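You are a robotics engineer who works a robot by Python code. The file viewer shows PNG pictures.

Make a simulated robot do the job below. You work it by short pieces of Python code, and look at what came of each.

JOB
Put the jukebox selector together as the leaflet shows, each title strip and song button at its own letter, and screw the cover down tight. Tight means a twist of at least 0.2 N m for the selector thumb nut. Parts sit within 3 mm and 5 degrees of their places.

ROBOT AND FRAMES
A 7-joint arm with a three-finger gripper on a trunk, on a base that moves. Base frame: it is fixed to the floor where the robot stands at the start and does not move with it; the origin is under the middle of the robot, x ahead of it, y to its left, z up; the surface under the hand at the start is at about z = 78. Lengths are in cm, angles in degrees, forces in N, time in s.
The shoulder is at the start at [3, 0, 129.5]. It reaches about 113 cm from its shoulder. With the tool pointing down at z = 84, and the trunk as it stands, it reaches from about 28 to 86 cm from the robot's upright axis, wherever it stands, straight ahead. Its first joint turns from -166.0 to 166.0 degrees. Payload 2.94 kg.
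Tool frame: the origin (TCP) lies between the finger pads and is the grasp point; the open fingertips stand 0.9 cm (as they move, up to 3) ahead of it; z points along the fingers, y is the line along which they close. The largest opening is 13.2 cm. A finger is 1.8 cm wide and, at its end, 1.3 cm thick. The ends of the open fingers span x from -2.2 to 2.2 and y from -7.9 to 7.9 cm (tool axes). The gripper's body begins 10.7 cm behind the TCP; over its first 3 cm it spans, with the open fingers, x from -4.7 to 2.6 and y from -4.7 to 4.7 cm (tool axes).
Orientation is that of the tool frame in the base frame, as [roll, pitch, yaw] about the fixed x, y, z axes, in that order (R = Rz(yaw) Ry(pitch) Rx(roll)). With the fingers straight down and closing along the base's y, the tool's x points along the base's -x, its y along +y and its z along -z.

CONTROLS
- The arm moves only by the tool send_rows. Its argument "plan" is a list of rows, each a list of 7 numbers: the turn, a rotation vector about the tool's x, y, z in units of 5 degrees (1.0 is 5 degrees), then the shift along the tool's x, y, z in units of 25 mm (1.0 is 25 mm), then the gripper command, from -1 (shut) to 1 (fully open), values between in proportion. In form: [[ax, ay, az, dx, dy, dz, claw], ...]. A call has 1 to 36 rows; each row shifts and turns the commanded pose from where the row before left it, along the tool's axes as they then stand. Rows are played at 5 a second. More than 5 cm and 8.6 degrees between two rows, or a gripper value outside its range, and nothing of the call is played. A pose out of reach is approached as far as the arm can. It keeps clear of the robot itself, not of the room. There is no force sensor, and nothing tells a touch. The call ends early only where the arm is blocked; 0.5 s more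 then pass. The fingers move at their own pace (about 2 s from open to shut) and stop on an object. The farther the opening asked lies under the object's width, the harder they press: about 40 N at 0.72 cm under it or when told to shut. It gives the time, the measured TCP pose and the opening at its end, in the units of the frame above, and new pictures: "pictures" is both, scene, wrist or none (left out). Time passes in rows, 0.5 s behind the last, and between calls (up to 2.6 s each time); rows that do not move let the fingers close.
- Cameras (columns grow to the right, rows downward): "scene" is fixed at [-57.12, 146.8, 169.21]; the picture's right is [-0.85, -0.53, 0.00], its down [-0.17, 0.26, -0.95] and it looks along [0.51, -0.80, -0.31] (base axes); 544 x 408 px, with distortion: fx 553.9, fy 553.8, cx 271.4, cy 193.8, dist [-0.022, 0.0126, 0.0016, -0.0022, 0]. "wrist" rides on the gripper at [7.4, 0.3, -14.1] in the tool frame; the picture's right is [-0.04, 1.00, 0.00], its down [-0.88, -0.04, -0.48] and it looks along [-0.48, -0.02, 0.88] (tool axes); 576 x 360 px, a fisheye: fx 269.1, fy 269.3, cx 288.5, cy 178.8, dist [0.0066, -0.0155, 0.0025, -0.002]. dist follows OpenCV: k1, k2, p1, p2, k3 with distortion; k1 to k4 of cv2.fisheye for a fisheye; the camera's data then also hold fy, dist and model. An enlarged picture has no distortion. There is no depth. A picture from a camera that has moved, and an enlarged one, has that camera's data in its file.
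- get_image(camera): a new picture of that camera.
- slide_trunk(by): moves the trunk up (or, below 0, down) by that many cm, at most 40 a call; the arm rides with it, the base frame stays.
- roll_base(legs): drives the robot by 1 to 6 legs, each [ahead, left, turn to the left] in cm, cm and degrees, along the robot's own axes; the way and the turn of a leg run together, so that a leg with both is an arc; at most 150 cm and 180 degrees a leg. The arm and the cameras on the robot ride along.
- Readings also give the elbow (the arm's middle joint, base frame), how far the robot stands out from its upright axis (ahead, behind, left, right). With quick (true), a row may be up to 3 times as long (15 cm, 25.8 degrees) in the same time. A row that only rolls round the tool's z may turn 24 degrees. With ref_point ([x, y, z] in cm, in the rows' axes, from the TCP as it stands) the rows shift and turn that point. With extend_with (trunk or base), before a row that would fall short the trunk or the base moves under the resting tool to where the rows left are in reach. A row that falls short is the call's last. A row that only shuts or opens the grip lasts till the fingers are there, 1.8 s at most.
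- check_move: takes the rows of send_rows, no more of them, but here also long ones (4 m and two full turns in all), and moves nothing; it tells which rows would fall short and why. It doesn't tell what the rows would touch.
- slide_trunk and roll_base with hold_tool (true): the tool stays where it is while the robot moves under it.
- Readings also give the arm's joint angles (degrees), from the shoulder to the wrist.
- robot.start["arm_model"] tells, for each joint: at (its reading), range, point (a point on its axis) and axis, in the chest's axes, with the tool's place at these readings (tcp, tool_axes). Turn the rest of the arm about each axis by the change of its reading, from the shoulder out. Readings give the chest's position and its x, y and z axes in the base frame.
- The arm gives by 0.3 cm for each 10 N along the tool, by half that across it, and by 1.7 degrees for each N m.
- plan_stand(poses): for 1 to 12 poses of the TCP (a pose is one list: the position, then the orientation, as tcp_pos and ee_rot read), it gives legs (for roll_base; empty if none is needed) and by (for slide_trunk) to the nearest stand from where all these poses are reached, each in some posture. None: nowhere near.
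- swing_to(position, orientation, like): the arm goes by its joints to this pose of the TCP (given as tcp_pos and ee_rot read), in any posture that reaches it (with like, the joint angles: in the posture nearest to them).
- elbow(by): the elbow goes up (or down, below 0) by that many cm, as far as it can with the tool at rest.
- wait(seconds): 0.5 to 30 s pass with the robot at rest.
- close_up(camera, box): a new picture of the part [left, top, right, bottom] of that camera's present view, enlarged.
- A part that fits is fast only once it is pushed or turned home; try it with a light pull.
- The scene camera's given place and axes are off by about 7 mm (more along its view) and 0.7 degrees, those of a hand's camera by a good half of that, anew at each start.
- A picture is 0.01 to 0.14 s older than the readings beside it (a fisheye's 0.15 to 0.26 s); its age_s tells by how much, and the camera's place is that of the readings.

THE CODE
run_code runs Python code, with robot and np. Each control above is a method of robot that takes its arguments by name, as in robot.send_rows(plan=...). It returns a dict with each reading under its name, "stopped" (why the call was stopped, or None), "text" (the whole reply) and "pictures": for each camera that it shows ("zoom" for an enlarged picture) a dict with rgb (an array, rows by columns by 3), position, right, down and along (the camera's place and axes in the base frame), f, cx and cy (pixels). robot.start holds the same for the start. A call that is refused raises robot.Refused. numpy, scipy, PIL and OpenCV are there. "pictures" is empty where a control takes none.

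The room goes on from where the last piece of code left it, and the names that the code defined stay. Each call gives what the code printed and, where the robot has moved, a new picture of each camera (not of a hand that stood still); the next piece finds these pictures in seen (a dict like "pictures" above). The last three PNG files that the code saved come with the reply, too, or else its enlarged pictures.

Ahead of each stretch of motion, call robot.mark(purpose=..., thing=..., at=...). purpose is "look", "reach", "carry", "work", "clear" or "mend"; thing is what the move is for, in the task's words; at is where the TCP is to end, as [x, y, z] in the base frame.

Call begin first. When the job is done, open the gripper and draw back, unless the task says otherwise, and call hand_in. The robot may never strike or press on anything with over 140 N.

Request:
begin()

```text
The code runs in /workdir/runs/start0.
clock: 0.0
tcp_pos: [44.55, -29.58, 104.98]
ee_rot: [180.0, -0.1, 180.0]
finger_gap: 13.19
joint angles: [35.6, 15.2, 28.7, 102.8, 0.1, 33.2, -35.7]
elbow: [22.99, -14.28, 164.13]
trunk travel left (down, up): [-35.9, 18.1]
robot x, y, heading: [-0.06, -0.1, -0.1]
stands out: [51.2, 27.0, 27.6, 38.4]
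chest position: [0.5, -0.26, 129.52]
chest axes: [[1.0, 0.0, -0.0038], [0.0, 1.0, 0.0013], [0.0038, -0.0013, 1.0]]
at 0 s; pictures: scene, wrist
```

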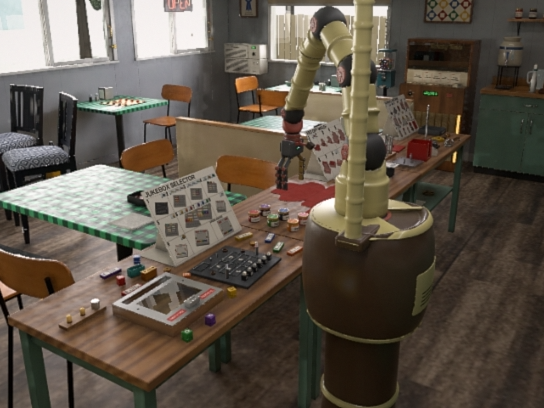

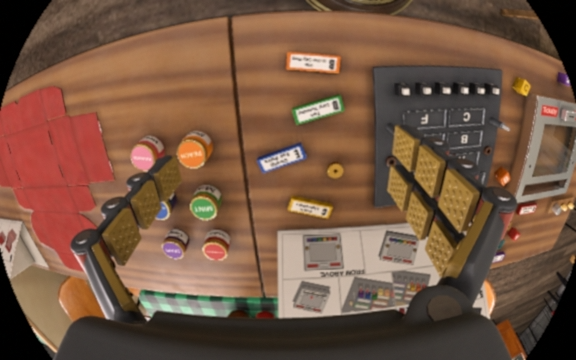

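```python
print(robot.start.keys())
print(robot.start['text'])
print(robot.start['arm_model'])
from PIL import Image
r=robot.close_up(camera='scene',box=[135,160,255,270])
print(r['text'])
z=r['pictures']['zoom']; print({k:(v if k!='rgb' else v.shape) for k,v in z.items()})
Image.fromarray(z['rgb']).save('a.png')
r=robot.close_up(camera='scene',box=[170,210,320,310])
Image.fromarray(r['pictures']['zoom']['rgb']).save('b.png')
r=robot.close_up(camera='scene',box=[50,240,230,360])
Image.fromarray(r['pictures']['zoom']['rgb']).save('c.png')
```

```text
dict_keys(['stopped', 'text', 'clock', 'tcp_pos', 'ee_rot', 'finger_gap', 'joint angles', 'elbow', 'trunk travel left (down, up)', 'robot x, y, heading', 'stands out', 'chest position', 'chest axes', 'pictures', 'arm_model'])
clock: 0.0
tcp_pos: [44.55, -29.58, 104.98]
ee_rot: [180.0, -0.1, 180.0]
finger_gap: 13.19
joint angles: [35.6, 15.2, 28.7, 102.8, 0.1, 33.2, -35.7]
elbow: [22.99, -14.28, 164.13]
trunk travel left (down, up): [-35.9, 18.1]
robot x, y, heading: [-0.06, -0.1, -0.1]
stands out: [51.2, 27.0, 27.6, 38.4]
chest position: [0.5, -0.26, 129.52]
chest axes: [[1.0, 0.0, -0.0038], [0.0, 1.0, 0.0013], [0.0038, -0.0013, 1.0]]
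{'at': [35.59, 15.22, 28.68, 102.76, 0.12, 33.2, -35.7], 'range': [[-164.0, 164.0], [-84.0, 118.0], [-26.0, 95.0], [2.0, 147.0], [-164.0, 164.0], [-115.0, 115.0], [-172.0, 172.0]], 'point': [[2.58, 0.15, -17.68], [2.51, 0.17, 0.12], [7.21, -3.21, 21.71], [22.2, -13.96, 35.01], [30.96, -20.22, 26.3], [43.59, -29.24, 2.91], [43.64, -29.25, -4.09]], 'axis': [[0.0038, -0.0013, -1.0], [0.5821, 0.8132, 0.0011], [0.5821, 0.8132, 0.0011], [0.5821, 0.8132, 0.0011], [0.4501, -0.321, -0.8333], [0.5835, 0.8121, 0.0023], [0.0064, -0.0018, -1.0]], 'slides': [False, False, False, False, False, False, False], 'tcp': [43.76, -29.28, -23.89], 'tool_axes': [[-1.0, 0.0, -0.0064], [0.0, 1.0, -0.0018], [0.0064, -0.0018, -1.0]]}
3.72 times; it has an f, cx and cy of its own
{'position': array([-57.12, 146.8 , 169.21]), 'right': array([-0.8452, -0.5344,  0.    ]), 'down': array([-0.1663,  0.263 , -0.9504]), 'along': array([ 0.5079, -0.8033, -0.3111]), 'f': 2061.4, 'cx': 556.3, 'cy': 125.9, 'age_s': 0.031, 'rgb': (410, 544, 3)}
at 0 s; pictures: a.png, b.png, c.png
```

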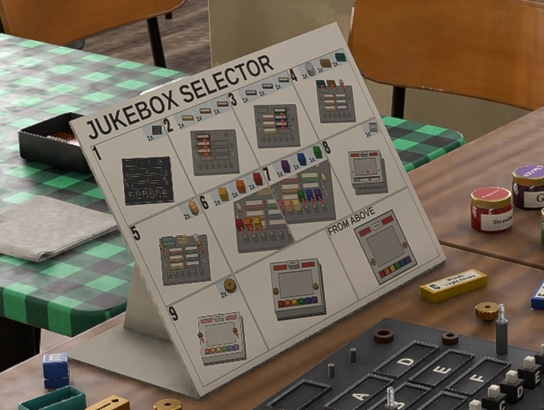

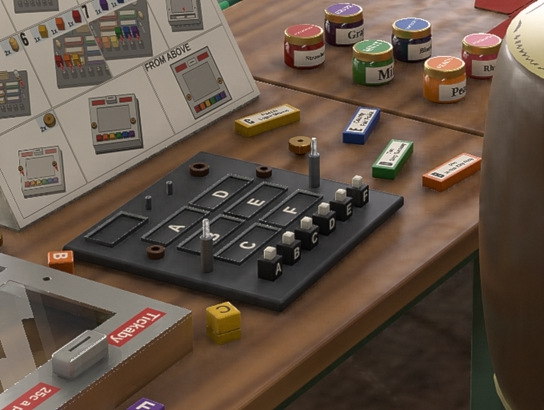

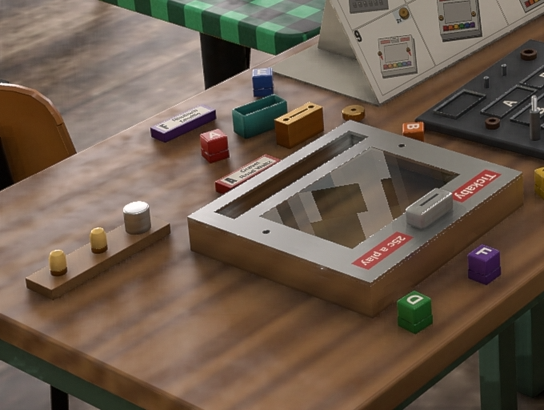

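```python
def cu(cam,box,name=None,scale=2):
    r=robot.close_up(camera=cam,box=box)
    z=r['pictures']['zoom']
    if name:
        im=Image.fromarray(z['rgb']); im=im.resize((int(im.width*scale),int(im.height*scale)),Image.LANCZOS); im.save(name)
    return z
cu('scene',[138,175,198,225],'a.png');cu('scene',[175,162,235,212],'b.png');cu('scene',[150,205,240,270],'c.png')
```

```text
at 0 s; pictures: a.png, b.png, c.png
```

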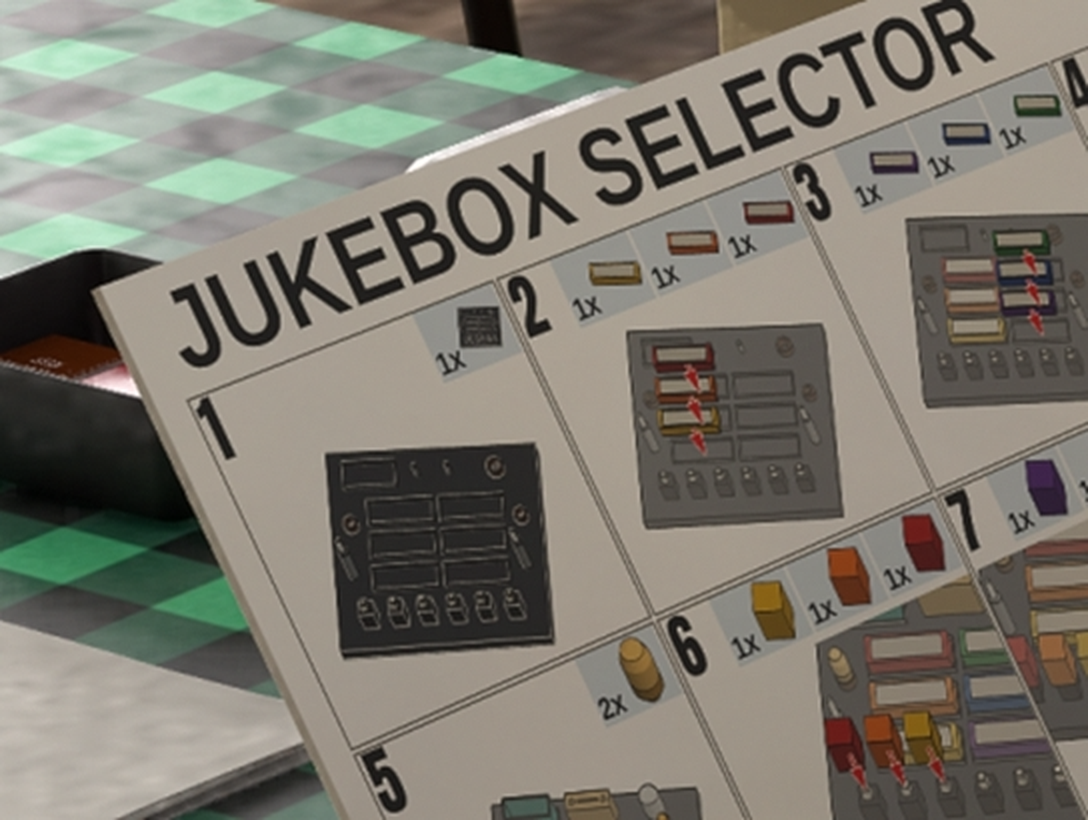

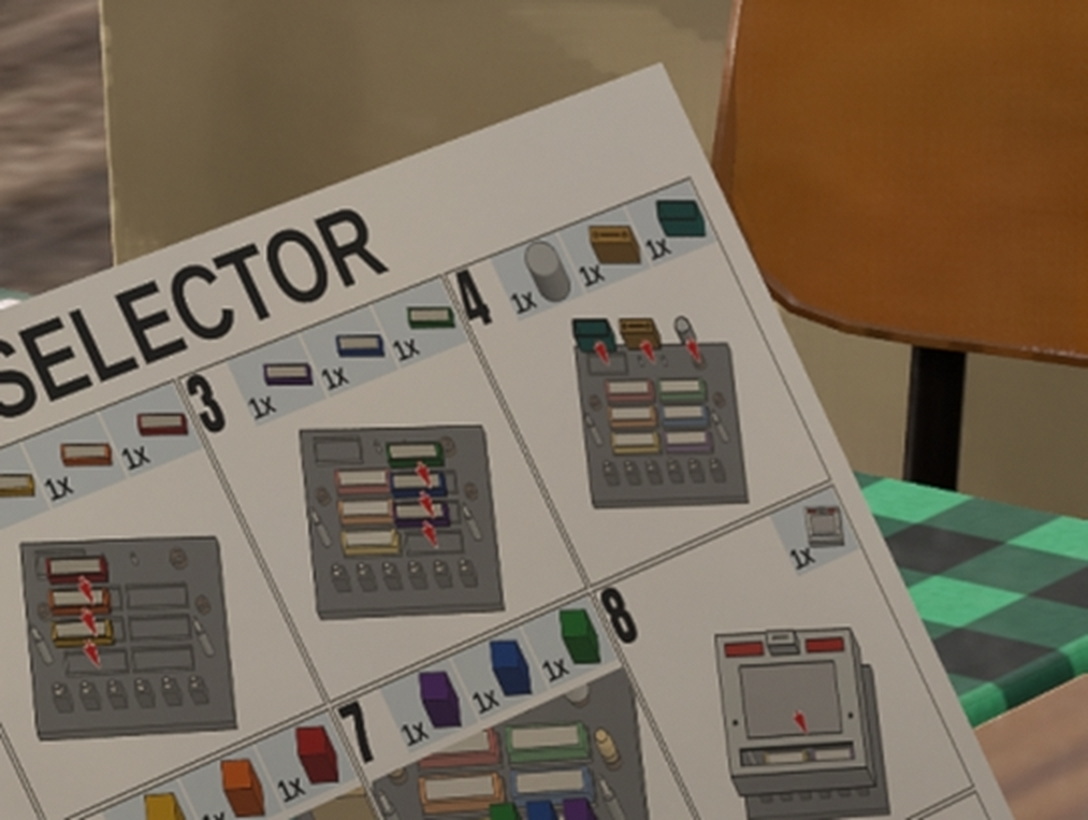

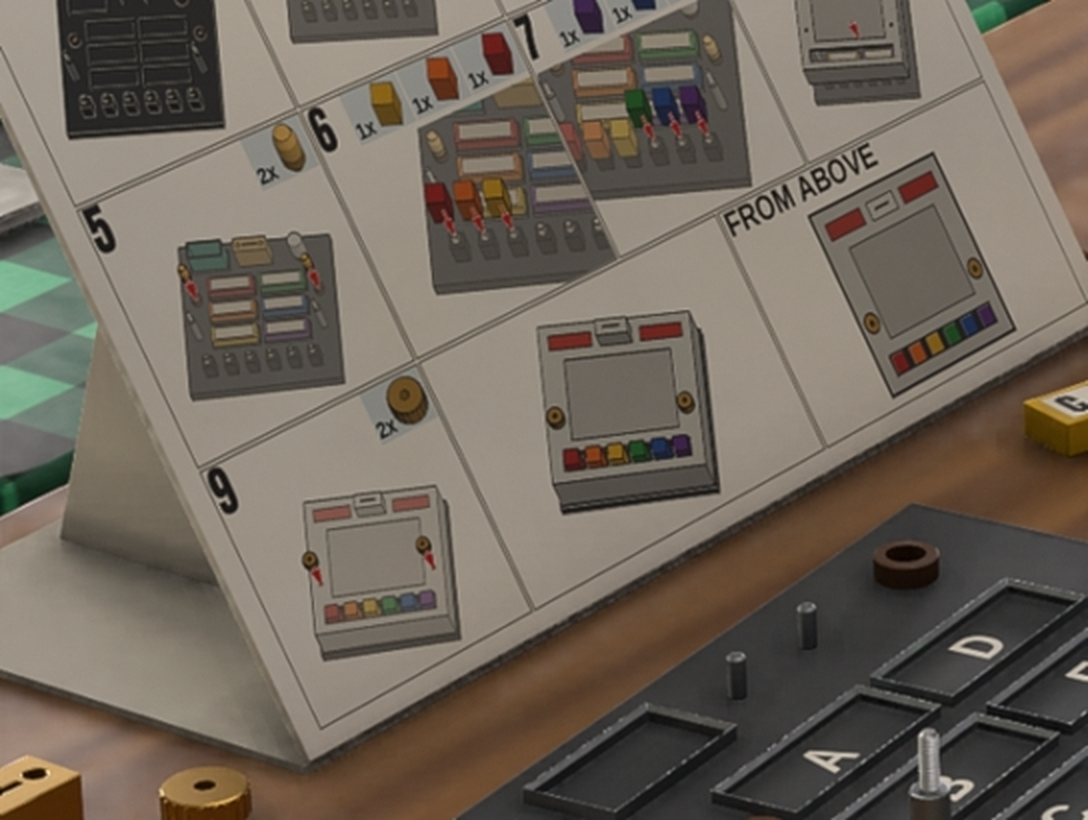

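```python
print({k:(v if k!='rgb' else v.shape) for k,v in robot.start['pictures']['wrist'].items()})
print({k:(v if k!='rgb' else v.shape) for k,v in robot.start['pictures']['scene'].items()})
z=cu('wrist',[240,30,400,240],'a.png');print({k:(v if k!='rgb' else v.shape) for k,v in z.items()})
z=cu('wrist',[360,40,540,220],'b.png');print({k:(v if k!='rgb' else v.shape) for k,v in z.items()})
z=cu('wrist',[270,215,450,325],'c.png')
```

```text
{'position': array([ 37.29, -29.4 , 119.14]), 'right': array([0.0425, 0.9991, 0.0016]), 'down': array([ 0.8791, -0.0381,  0.475 ]), 'along': array([ 0.4746, -0.0188, -0.88  ]), 'f': 269.1, 'cx': 288.5, 'cy': 178.8, 'fy': 269.3, 'dist': array([ 0.0066, -0.0155,  0.0025, -0.002 ]), 'model': 'fisheye', 'age_s': 0.206, 'rgb': (360, 576, 3)}
{'position': array([-57.12, 146.8 , 169.21]), 'right': array([-0.8452, -0.5344,  0.    ]), 'down': array([-0.1663,  0.263 , -0.9504]), 'along': array([ 0.5079, -0.8033, -0.3111]), 'f': 553.9, 'cx': 271.4, 'cy': 193.8, 'fy': 553.8, 'dist': array([-0.022 ,  0.0126,  0.0016, -0.0022,  0.    ]), 'model': 'radial', 'age_s': 0.031, 'rgb': (408, 544, 3)}
{'position': array([ 37.29, -29.4 , 119.14]), 'right': array([0.0425, 0.9991, 0.0016]), 'down': array([ 0.8791, -0.0381,  0.475 ]), 'along': array([ 0.4746, -0.0188, -0.88  ]), 'f': 635.1, 'cx': 195.1, 'cy': 419.9, 'age_s': 0.206, 'rgb': (576, 576, 3)}
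{'position': array([ 37.29, -29.4 , 119.14]), 'right': array([0.0425, 0.9991, 0.0016]), 'down': array([ 0.8791, -0.0381,  0.475 ]), 'along': array([ 0.4746, -0.0188, -0.88  ]), 'f': 420.2, 'cx': -115.3, 'cy': 430.6, 'age_s': 0.206, 'rgb': (576, 576, 3)}
at 0 s; pictures: a.png, b.png, c.png
```

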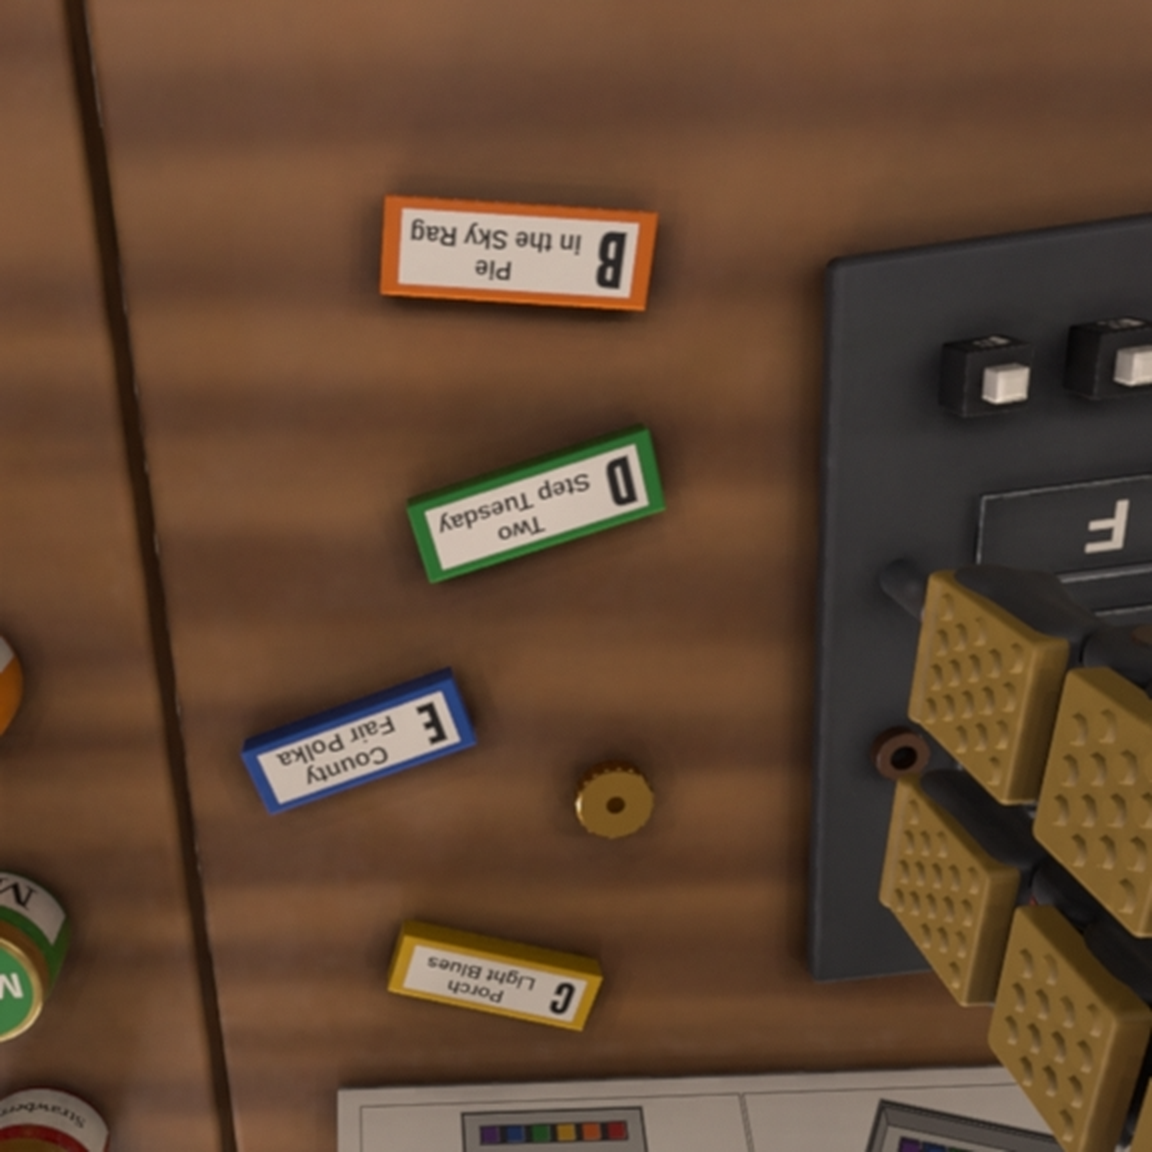

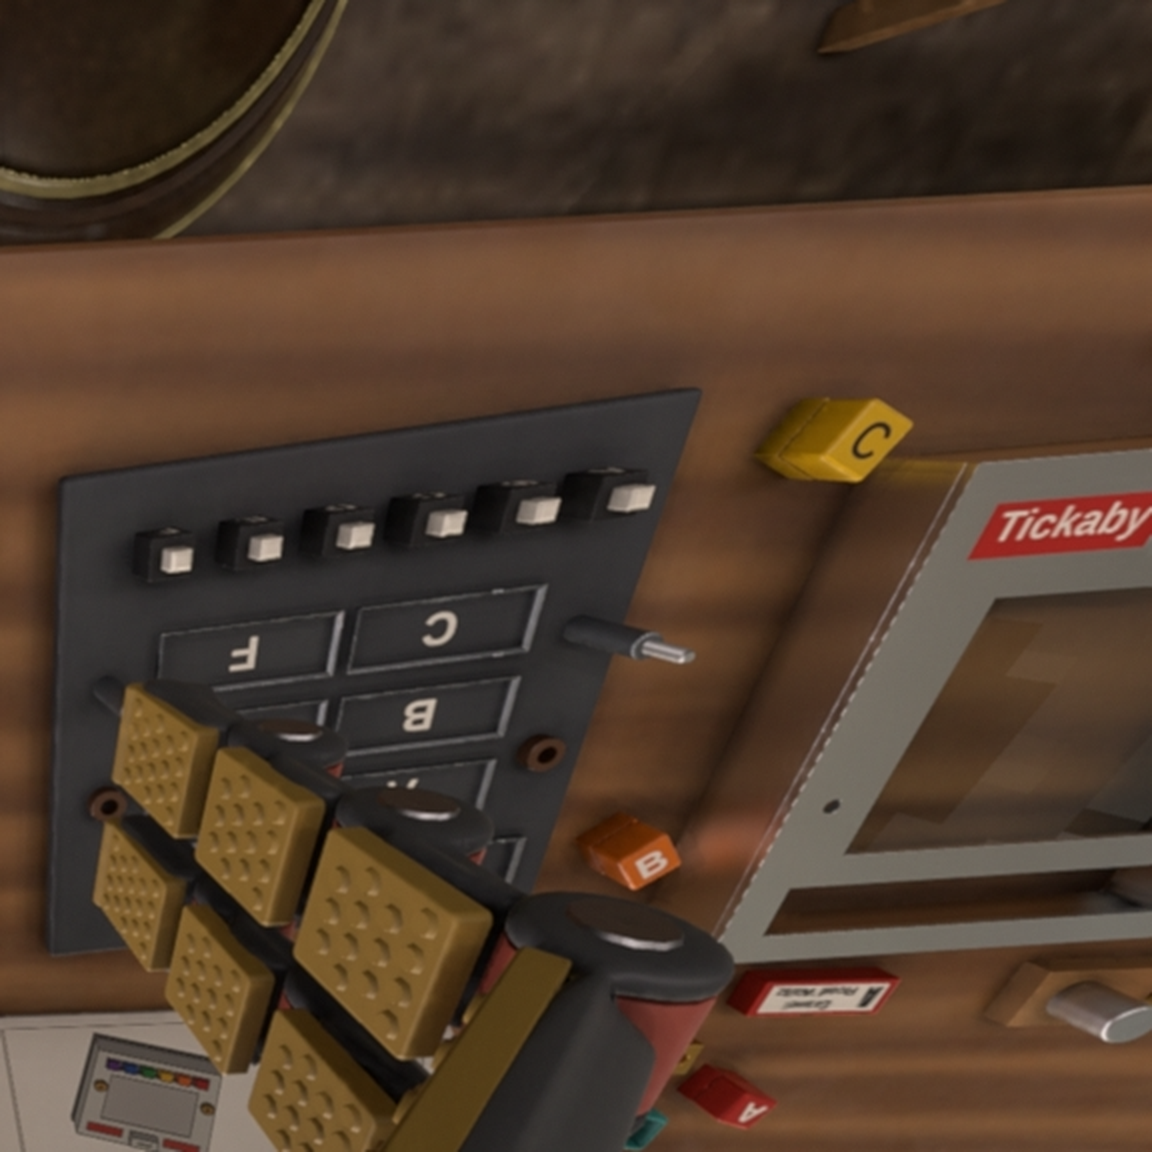

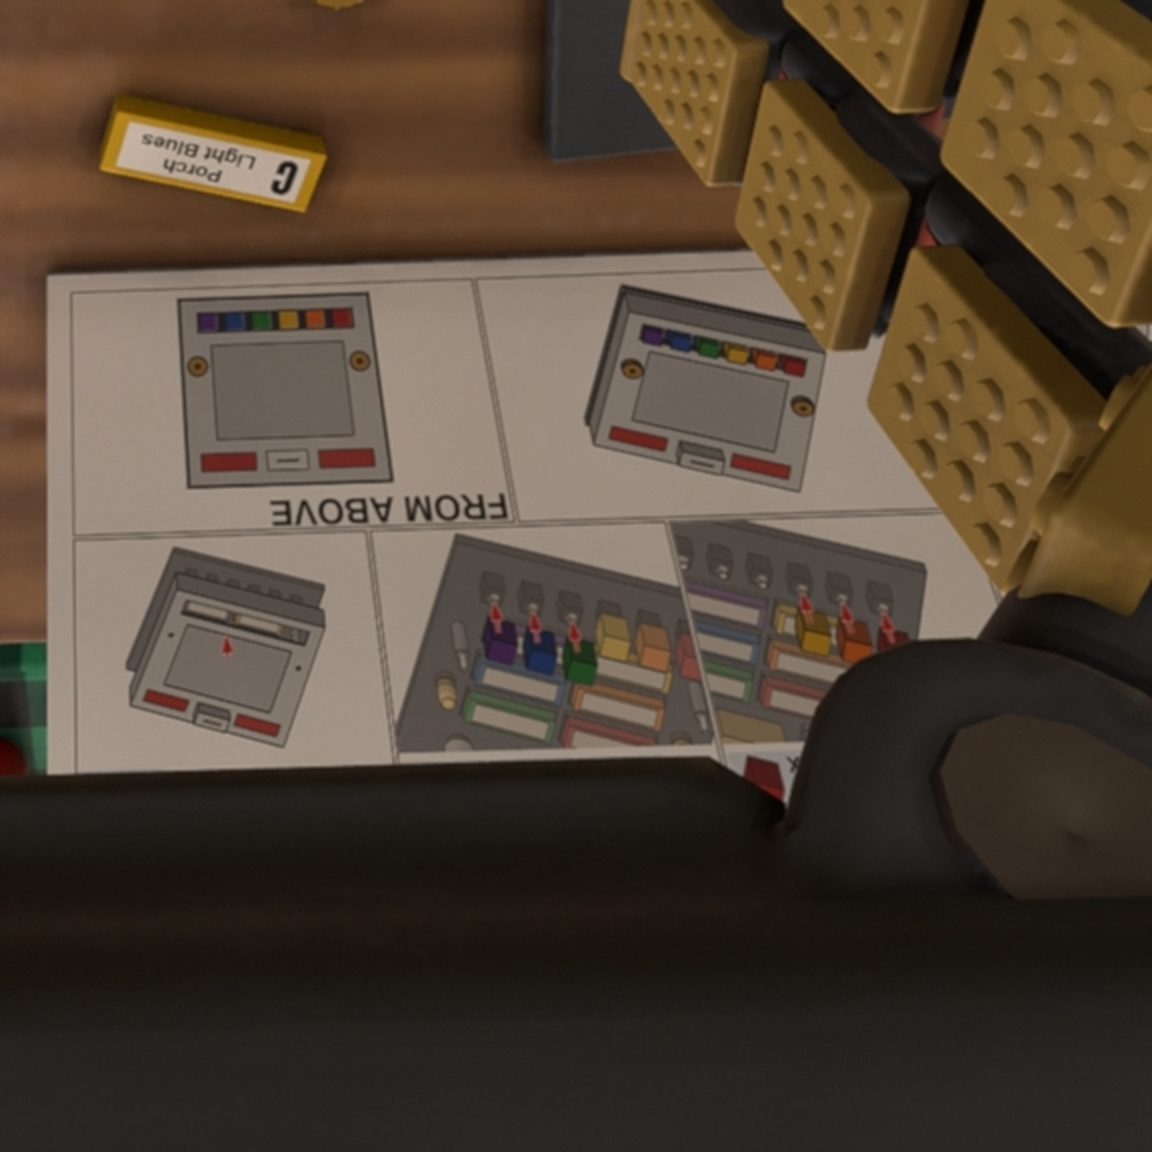

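```python
import cv2, pickle
from scipy.spatial.transform import Rotation as Rot
from scipy.optimize import least_squares
from PIL import ImageDraw
np.set_printoptions(precision=2,suppress=True,linewidth=160)
def camR(c):
    R=np.array([c['right'],c['down'],c['along']],float)
    U,S,Vt=np.linalg.svd(R); return U@Vt
def proj(c,P):
    P=np.asarray(P,float); sh=P.shape[:-1]; P=P.reshape(-1,3)
    q=(P-np.asarray(c['position']))@camR(c).T
    m=c.get('model'); fx=c['f']; fy=c.get('fy',fx)
    if m=='fisheye':
        r=np.hypot(q[:,0],q[:,1])+1e-12; th=np.arctan2(r,q[:,2]); k=c['dist']
        td=th*(1+k[0]*th**2+k[1]*th**4+k[2]*th**6+k[3]*th**8)
        x=q[:,0]/r*td; y=q[:,1]/r*td
    else:
        x=q[:,0]/q[:,2]; y=q[:,1]/q[:,2]
        if m=='radial':
            k1,k2,p1,p2,k3=c['dist']; r2=x*x+y*y; g=1+k1*r2+k2*r2**2+k3*r2**3
            x,y=x*g+2*p1*x*y+p2*(r2+2*x*x), y*g+p1*(r2+2*y*y)+2*p2*x*y
    return np.stack([fx*x+c['cx'],fy*y+c['cy']],-1).reshape(sh+(2,))
def ray(c,uv):
    uv=np.asarray(uv,float); m=c.get('model'); fx=c['f']; fy=c.get('fy',fx)
    x=(uv[0]-c['cx'])/fx; y=(uv[1]-c['cy'])/fy
    if m=='fisheye':
        td=np.hypot(x,y)+1e-12; th=td; k=c['dist']
        for i in range(20): th=td/(1+k[0]*th**2+k[1]*th**4+k[2]*th**6+k[3]*th**8)
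        d=np.array([x/td*np.sin(th),y/td*np.sin(th),np.cos(th)])
    else:
        if m=='radial':
            x,y=cv2.undistortPoints(np.array([[[x,y]]]),np.eye(3),np.array(c['dist']))[0,0]
        d=np.array([x,y,1.]); d/=np.linalg.norm(d)
    return camR(c).T@d
def hit(c,uv,z):
    d=ray(c,uv); p=np.asarray(c['position'],float); return p+d*(z-p[2])/d[2]
def tri(obs):
    A=np.zeros((3,3));b=np.zeros(3)
    for c,uv in obs:
        d=ray(c,uv); M=np.eye(3)-np.outer(d,d); A+=M; b+=M@np.asarray(c['position'])
    P=np.linalg.solve(A,b)
    return P,[np.linalg.norm(np.cross(P-c['position'],ray(c,uv))) for c,uv in obs]
def ortho(c,xr,yr,z,s=20,name=None,grid=1,lab=None):
    # up = +x, right = -y
    H=int((xr[1]-xr[0])*s); W=int((yr[1]-yr[0])*s)
    X=xr[1]-(np.arange(H))/s; Y=yr[1]-(np.arange(W))/s
    P=np.stack([np.repeat(X[:,None],W,1),np.repeat(Y[None],H,0),np.full((H,W),z)],-1)
    uv=proj(c,P).astype(np.float32)
    im=cv2.remap(np.ascontiguousarray(c['rgb']),uv[...,0],uv[...,1],cv2.INTER_CUBIC)
    if name:
        I=Image.fromarray(im); d=ImageDraw.Draw(I,'RGBA')
        if grid:
            for x in np.arange(np.ceil(xr[0]/grid)*grid,xr[1],grid):
                v=(xr[1]-x)*s; d.line([0,v,W,v],fill=(0,255,255,60)); d.text((2,v),'%g'%x,fill=(255,255,0))
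            for y in np.arange(np.ceil(yr[0]/grid)*grid,yr[1],grid):
                u=(yr[1]-y)*s; d.line([u,0,u,H],fill=(0,255,255,60)); d.text((u+2,2),'%g'%y,fill=(255,255,0))
        I.save(name)
    return im
W0=robot.start['pictures']['wrist']; S0=robot.start['pictures']['scene']
ortho(W0,(25,80),(-45,45),78,14,'a.png',5)
z=cu('scene',[50,210,320,360])
ortho(z,(25,80),(-45,55),78,14,'b.png',5)
```

```text
at 0 s; pictures: a.png, b.png
```

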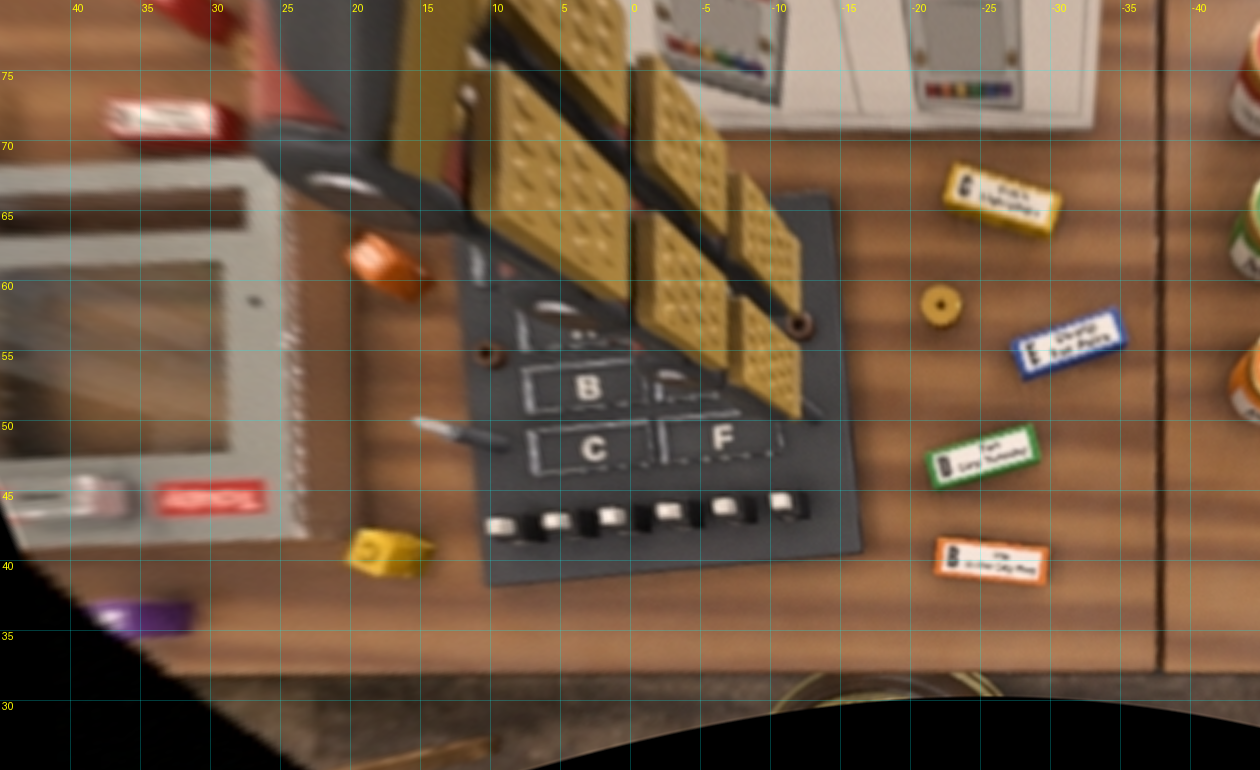

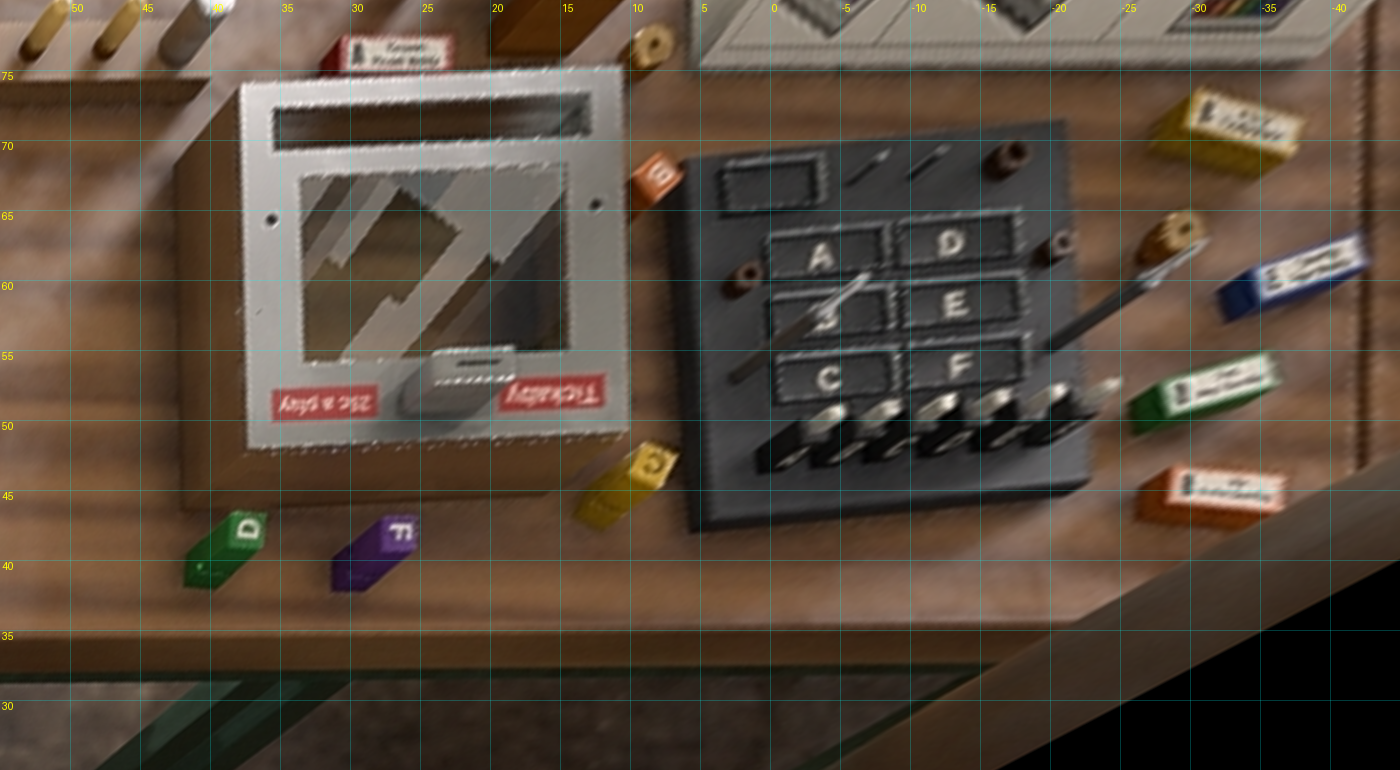

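```python
g0=cu('scene',[255,135,325,205],'a.png')
cu('scene',[90,240,170,300],'b.png');cu('scene',[50,280,130,340],'c.png')
print(proj(g0,[44.55,-29.58,104.98])*2)
```

```text
[578.81 619.94]
at 0 s; pictures: a.png, b.png, c.png
```

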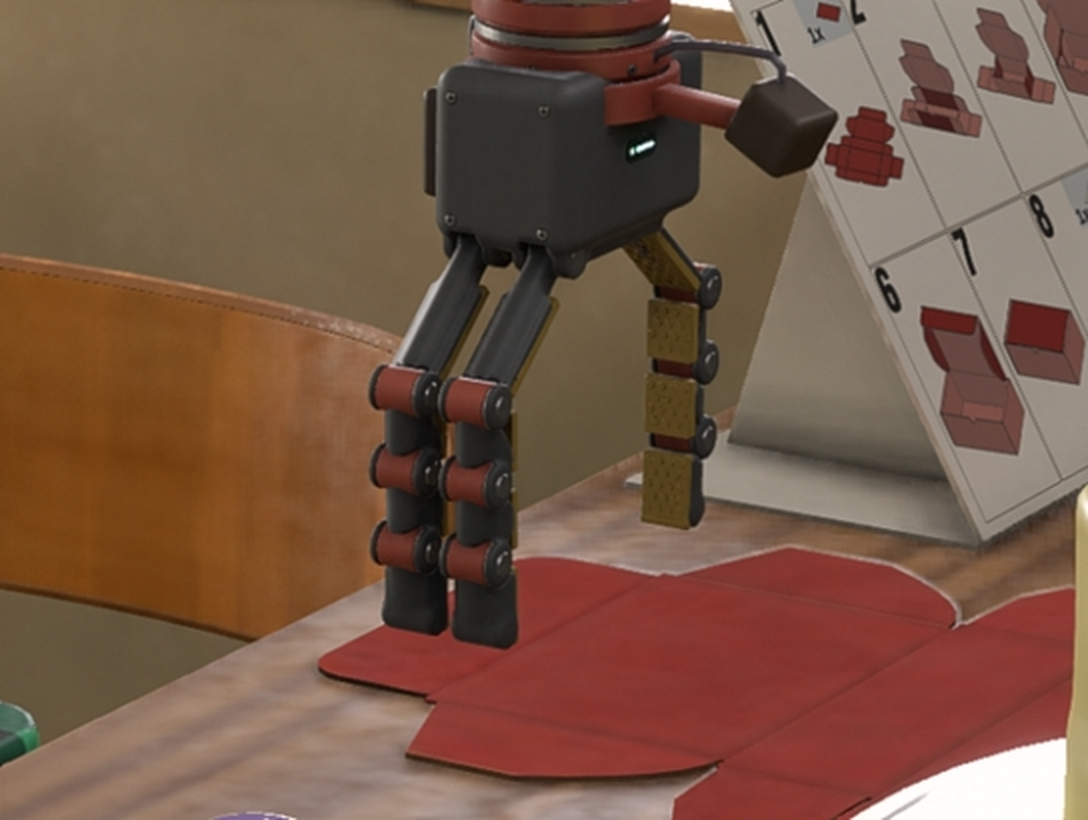

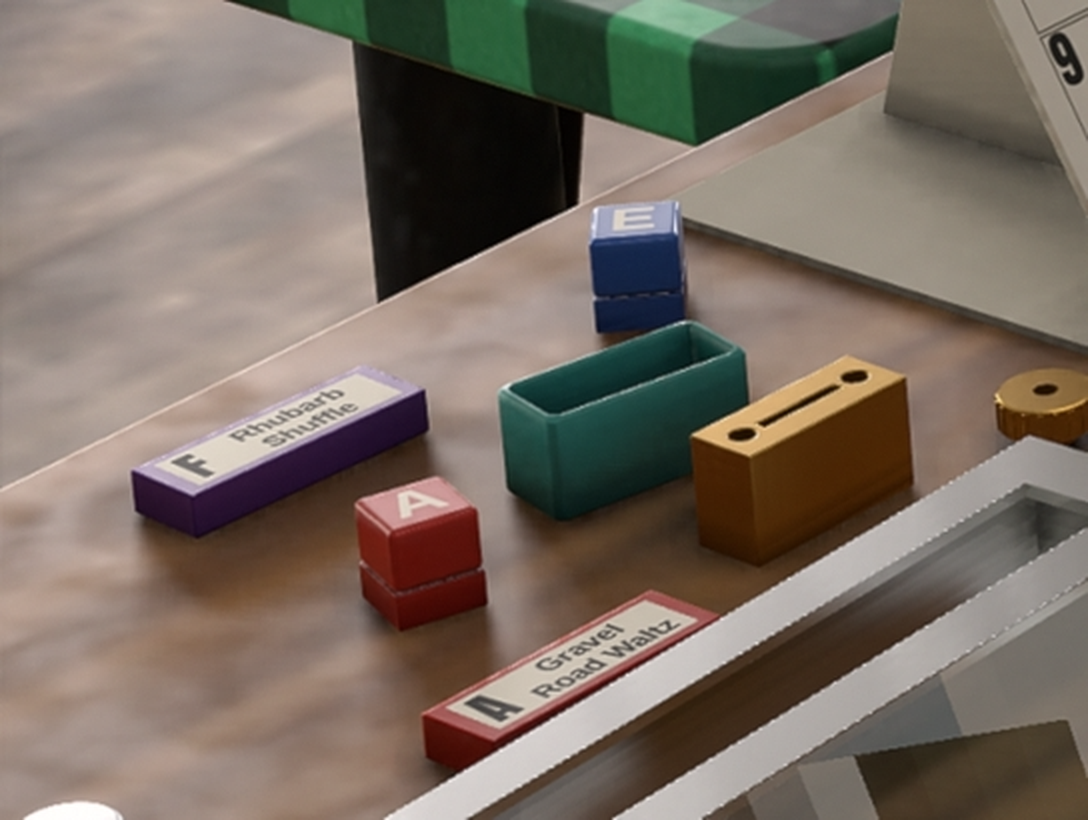

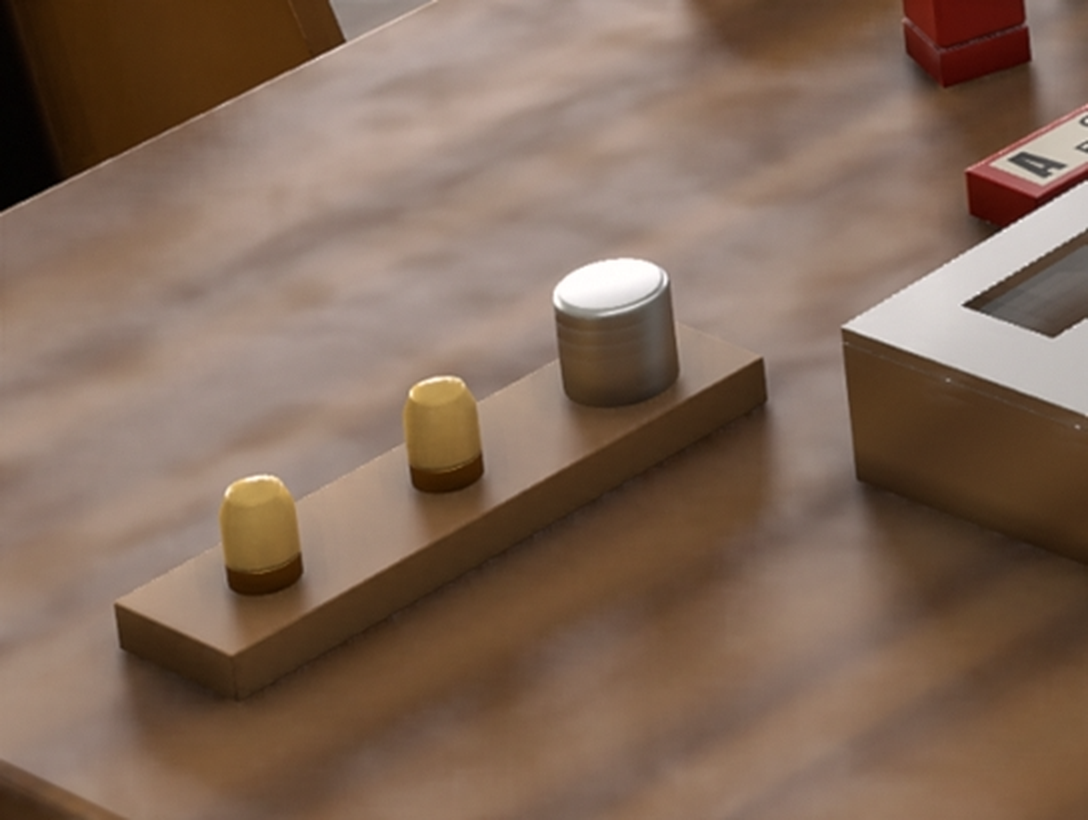

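```python
def oa(u,v): return np.array([80-v/14,45-u/14,78])
def ob(u,v): return np.array([80-v/14,55-u/14,78])
cor={'Cl':((593,448),(828,379)),'Fl':((723,438),(960,365)),'Bl':((587,388),(825,318)),'sockL':((486,354),(749,273)),'sockR':((798,324),(1062,243)),
'nut':((941,305),(1183,228)),'sB':((952,558),(1187,486)),'sD':((944,467),(1180,392)),'sE':((1033,354),(1274,277)),'sC':((965,187),(1208,107)),
'chole':((254,301),(597,205)),'cnr':((305,538),(630,433)),'cfr':((279,156),(622,66)),'bC':((368,551),(655,461)),'bB':((371,248),(657,174)),'sA':((122,118),(357,53)),'postL':((416,423),(868,275))}
def unit(v): v=np.asarray(v,float); return v/np.linalg.norm(v)
SC=np.zeros(6)
def scorr(c,p=None):
    p=SC if p is None else p
    c=dict(c); R=Rot.from_rotvec(np.radians(p[3:])).as_matrix()
    for k in('right','down','along'): c[k]=R@c[k]
    c['position']=c['position']+p[:3]; return c
def res(p,show=False):
    R=Rot.from_rotvec(np.radians(p[3:])).as_matrix(); ps=S0['position']+p[:3]; out=[]; Z={}
    for k,(a,b) in cor.items():
        d1=unit(oa(*a)-W0['position']); d2=R@unit(ob(*b)-S0['position'])
        n=unit(np.cross(d1,d2)); out.append((ps-W0['position'])@n/0.15)
        t=np.linalg.lstsq(np.array([d1,-d2]).T,ps-W0['position'],rcond=None)[0]
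        Z[k]=W0['position']+t[0]*d1
        if show: print(k,Z[k],round(out[-1]*.15,2))
    g=scorr(g0,p)
    out+=list((proj(g,[44.55,-29.58+7.9,104.08])*2-[450,638])/8)+list((proj(g,[44.55,-29.58-6.6,104.08])*2-[666,524])/8)
    out+=list(p[:3]/0.7)+list(p[3:]/0.7)
    return np.array(out)
s=least_squares(res,np.zeros(6)); SC=s.x; print(SC); print(res(SC,True)[-10:])
z=scorr(cu('scene',[50,230,200,345]))
ortho(z,(55,105),(0,65),79.5,18,'a.png',5)
```

```text
[-0.28  0.16  0.47  0.57  0.44 -0.22]
Cl [47.66  1.63 79.3 ] 0.01
Fl [48.36 -7.34 79.26] -0.11
Bl [51.78  1.98 79.38] 0.04
sockL [53.84  8.3  80.05] -0.14
sockR [ 55.88 -12.87  80.05] 0.1
nut [ 57.6  -22.43  79.22] -0.05
sB [ 40.07 -23.17  79.09] -0.12
sD [ 46.4  -22.61  79.08] -0.21
sE [ 54.24 -28.8   79.11] -0.08
sC [ 65.81 -24.08  79.16] -0.09
chole [56.4  21.3  82.06] 0.12
cnr [41.19 18.57 81.63] -0.26
cfr [65.72 19.65 82.09] 0.21
bC [40.42 15.52 80.73] -0.17
bB [60.58 15.23 80.81] 0.45
sA [70.37 33.99 79.44] 0.05
postL [47.74  7.97 84.74] -0.16
[-3.36  0.16 -2.61  0.14 -0.4   0.22  0.68  0.82  0.63 -0.32]
at 0 s; pictures: a.png
```

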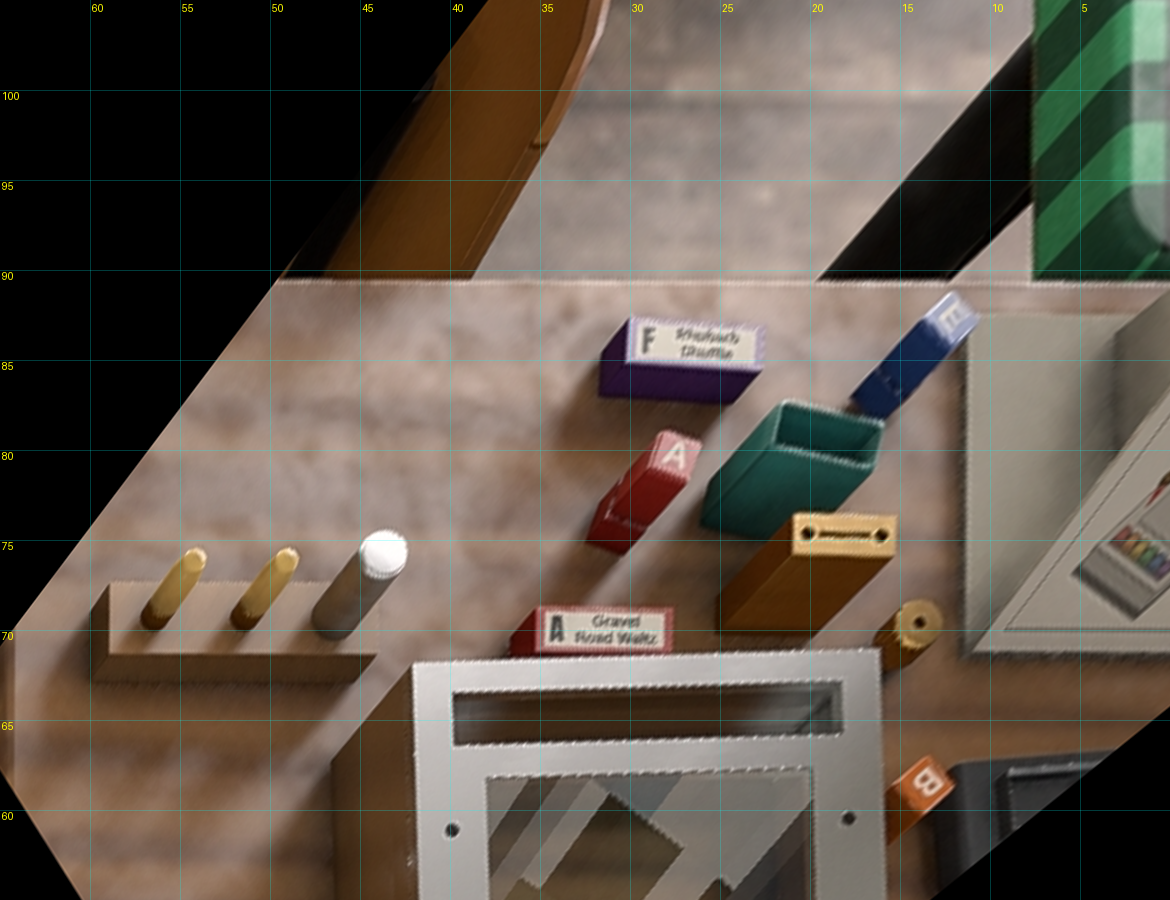

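```python
poses=[[86,26.5,81,180,0,180],[71,56.5,83,180,0,180],[84,16,83,180,0,180],[40,-26,81,180,0,180],[42,0,84,180,0,180],[86,26.5,90,180,0,180],[71,56.5,92,180,0,180],[40,0,98,180,0,180],[66,-26,81,180,0,180]]
r=robot.plan_stand(poses=poses); print(r['text'])
for p in poses[:3]:
    print(robot.plan_stand(poses=[p])['text'])
```

```text
legs: [[22.5, 22.5, 0.0]]
by: 0.0
legs: [[22.5, 7.5, 0.0]]
by: 0.0
legs: [[22.5, 7.5, 0.0]]
by: 0.0
legs: [[15.0, 7.5, 0.0]]
by: 0.0
at 0 s; pictures: scene, wrist
```

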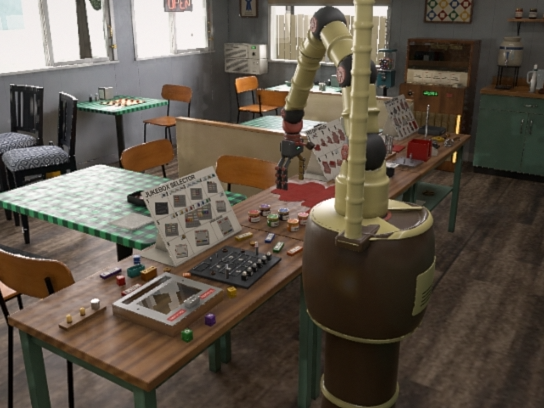

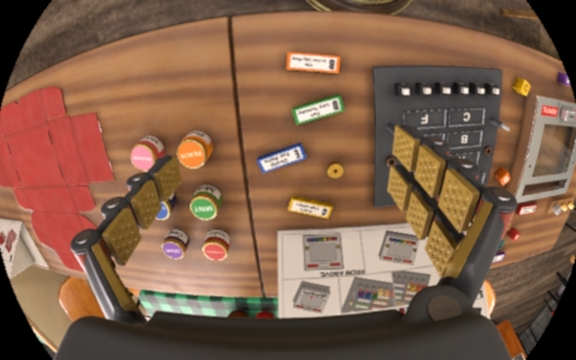

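```python
def boxfor(c,pts,m=2):
    uv=proj(c,np.array(pts,float)); h,w=c['rgb'].shape[:2]
    return [float(max(0,uv[:,0].min()-m)),float(max(0,uv[:,1].min()-m)),float(min(w,uv[:,0].max()+m)),float(min(h,uv[:,1].max()+m))]
def rectpts(xr,yr,z):
    return [[x,y,z] for x in np.linspace(*xr,3) for y in np.linspace(*yr,3)]
z1=cu('wrist',boxfor(W0,rectpts((36,52),(-34,-18),79.3))); ortho(z1,(36,52),(-34,-18),79.3,60,'a.png',1)
z2=cu('wrist',boxfor(W0,rectpts((38,58),(-17,12),79.3))); ortho(z2,(38,58),(-17,12),79.3,44,'b.png',1)
S=scorr(S0)
for zz in (60,70,80,90,100,110): print(zz,proj(S,[0,0,zz]))
z3=scorr(cu('scene',[185,235,285,295])); ortho(z3,(37,68),(-17,13),79.3,40,'c.png',1)
```

```text
60 [360.14 357.03]
70 [361.84 330.76]
80 [363.59 303.5 ]
90 [365.39 275.21]
100 [367.25 245.83]
110 [369.16 215.3 ]
at 0 s; pictures: a.png, b.png, c.png
```

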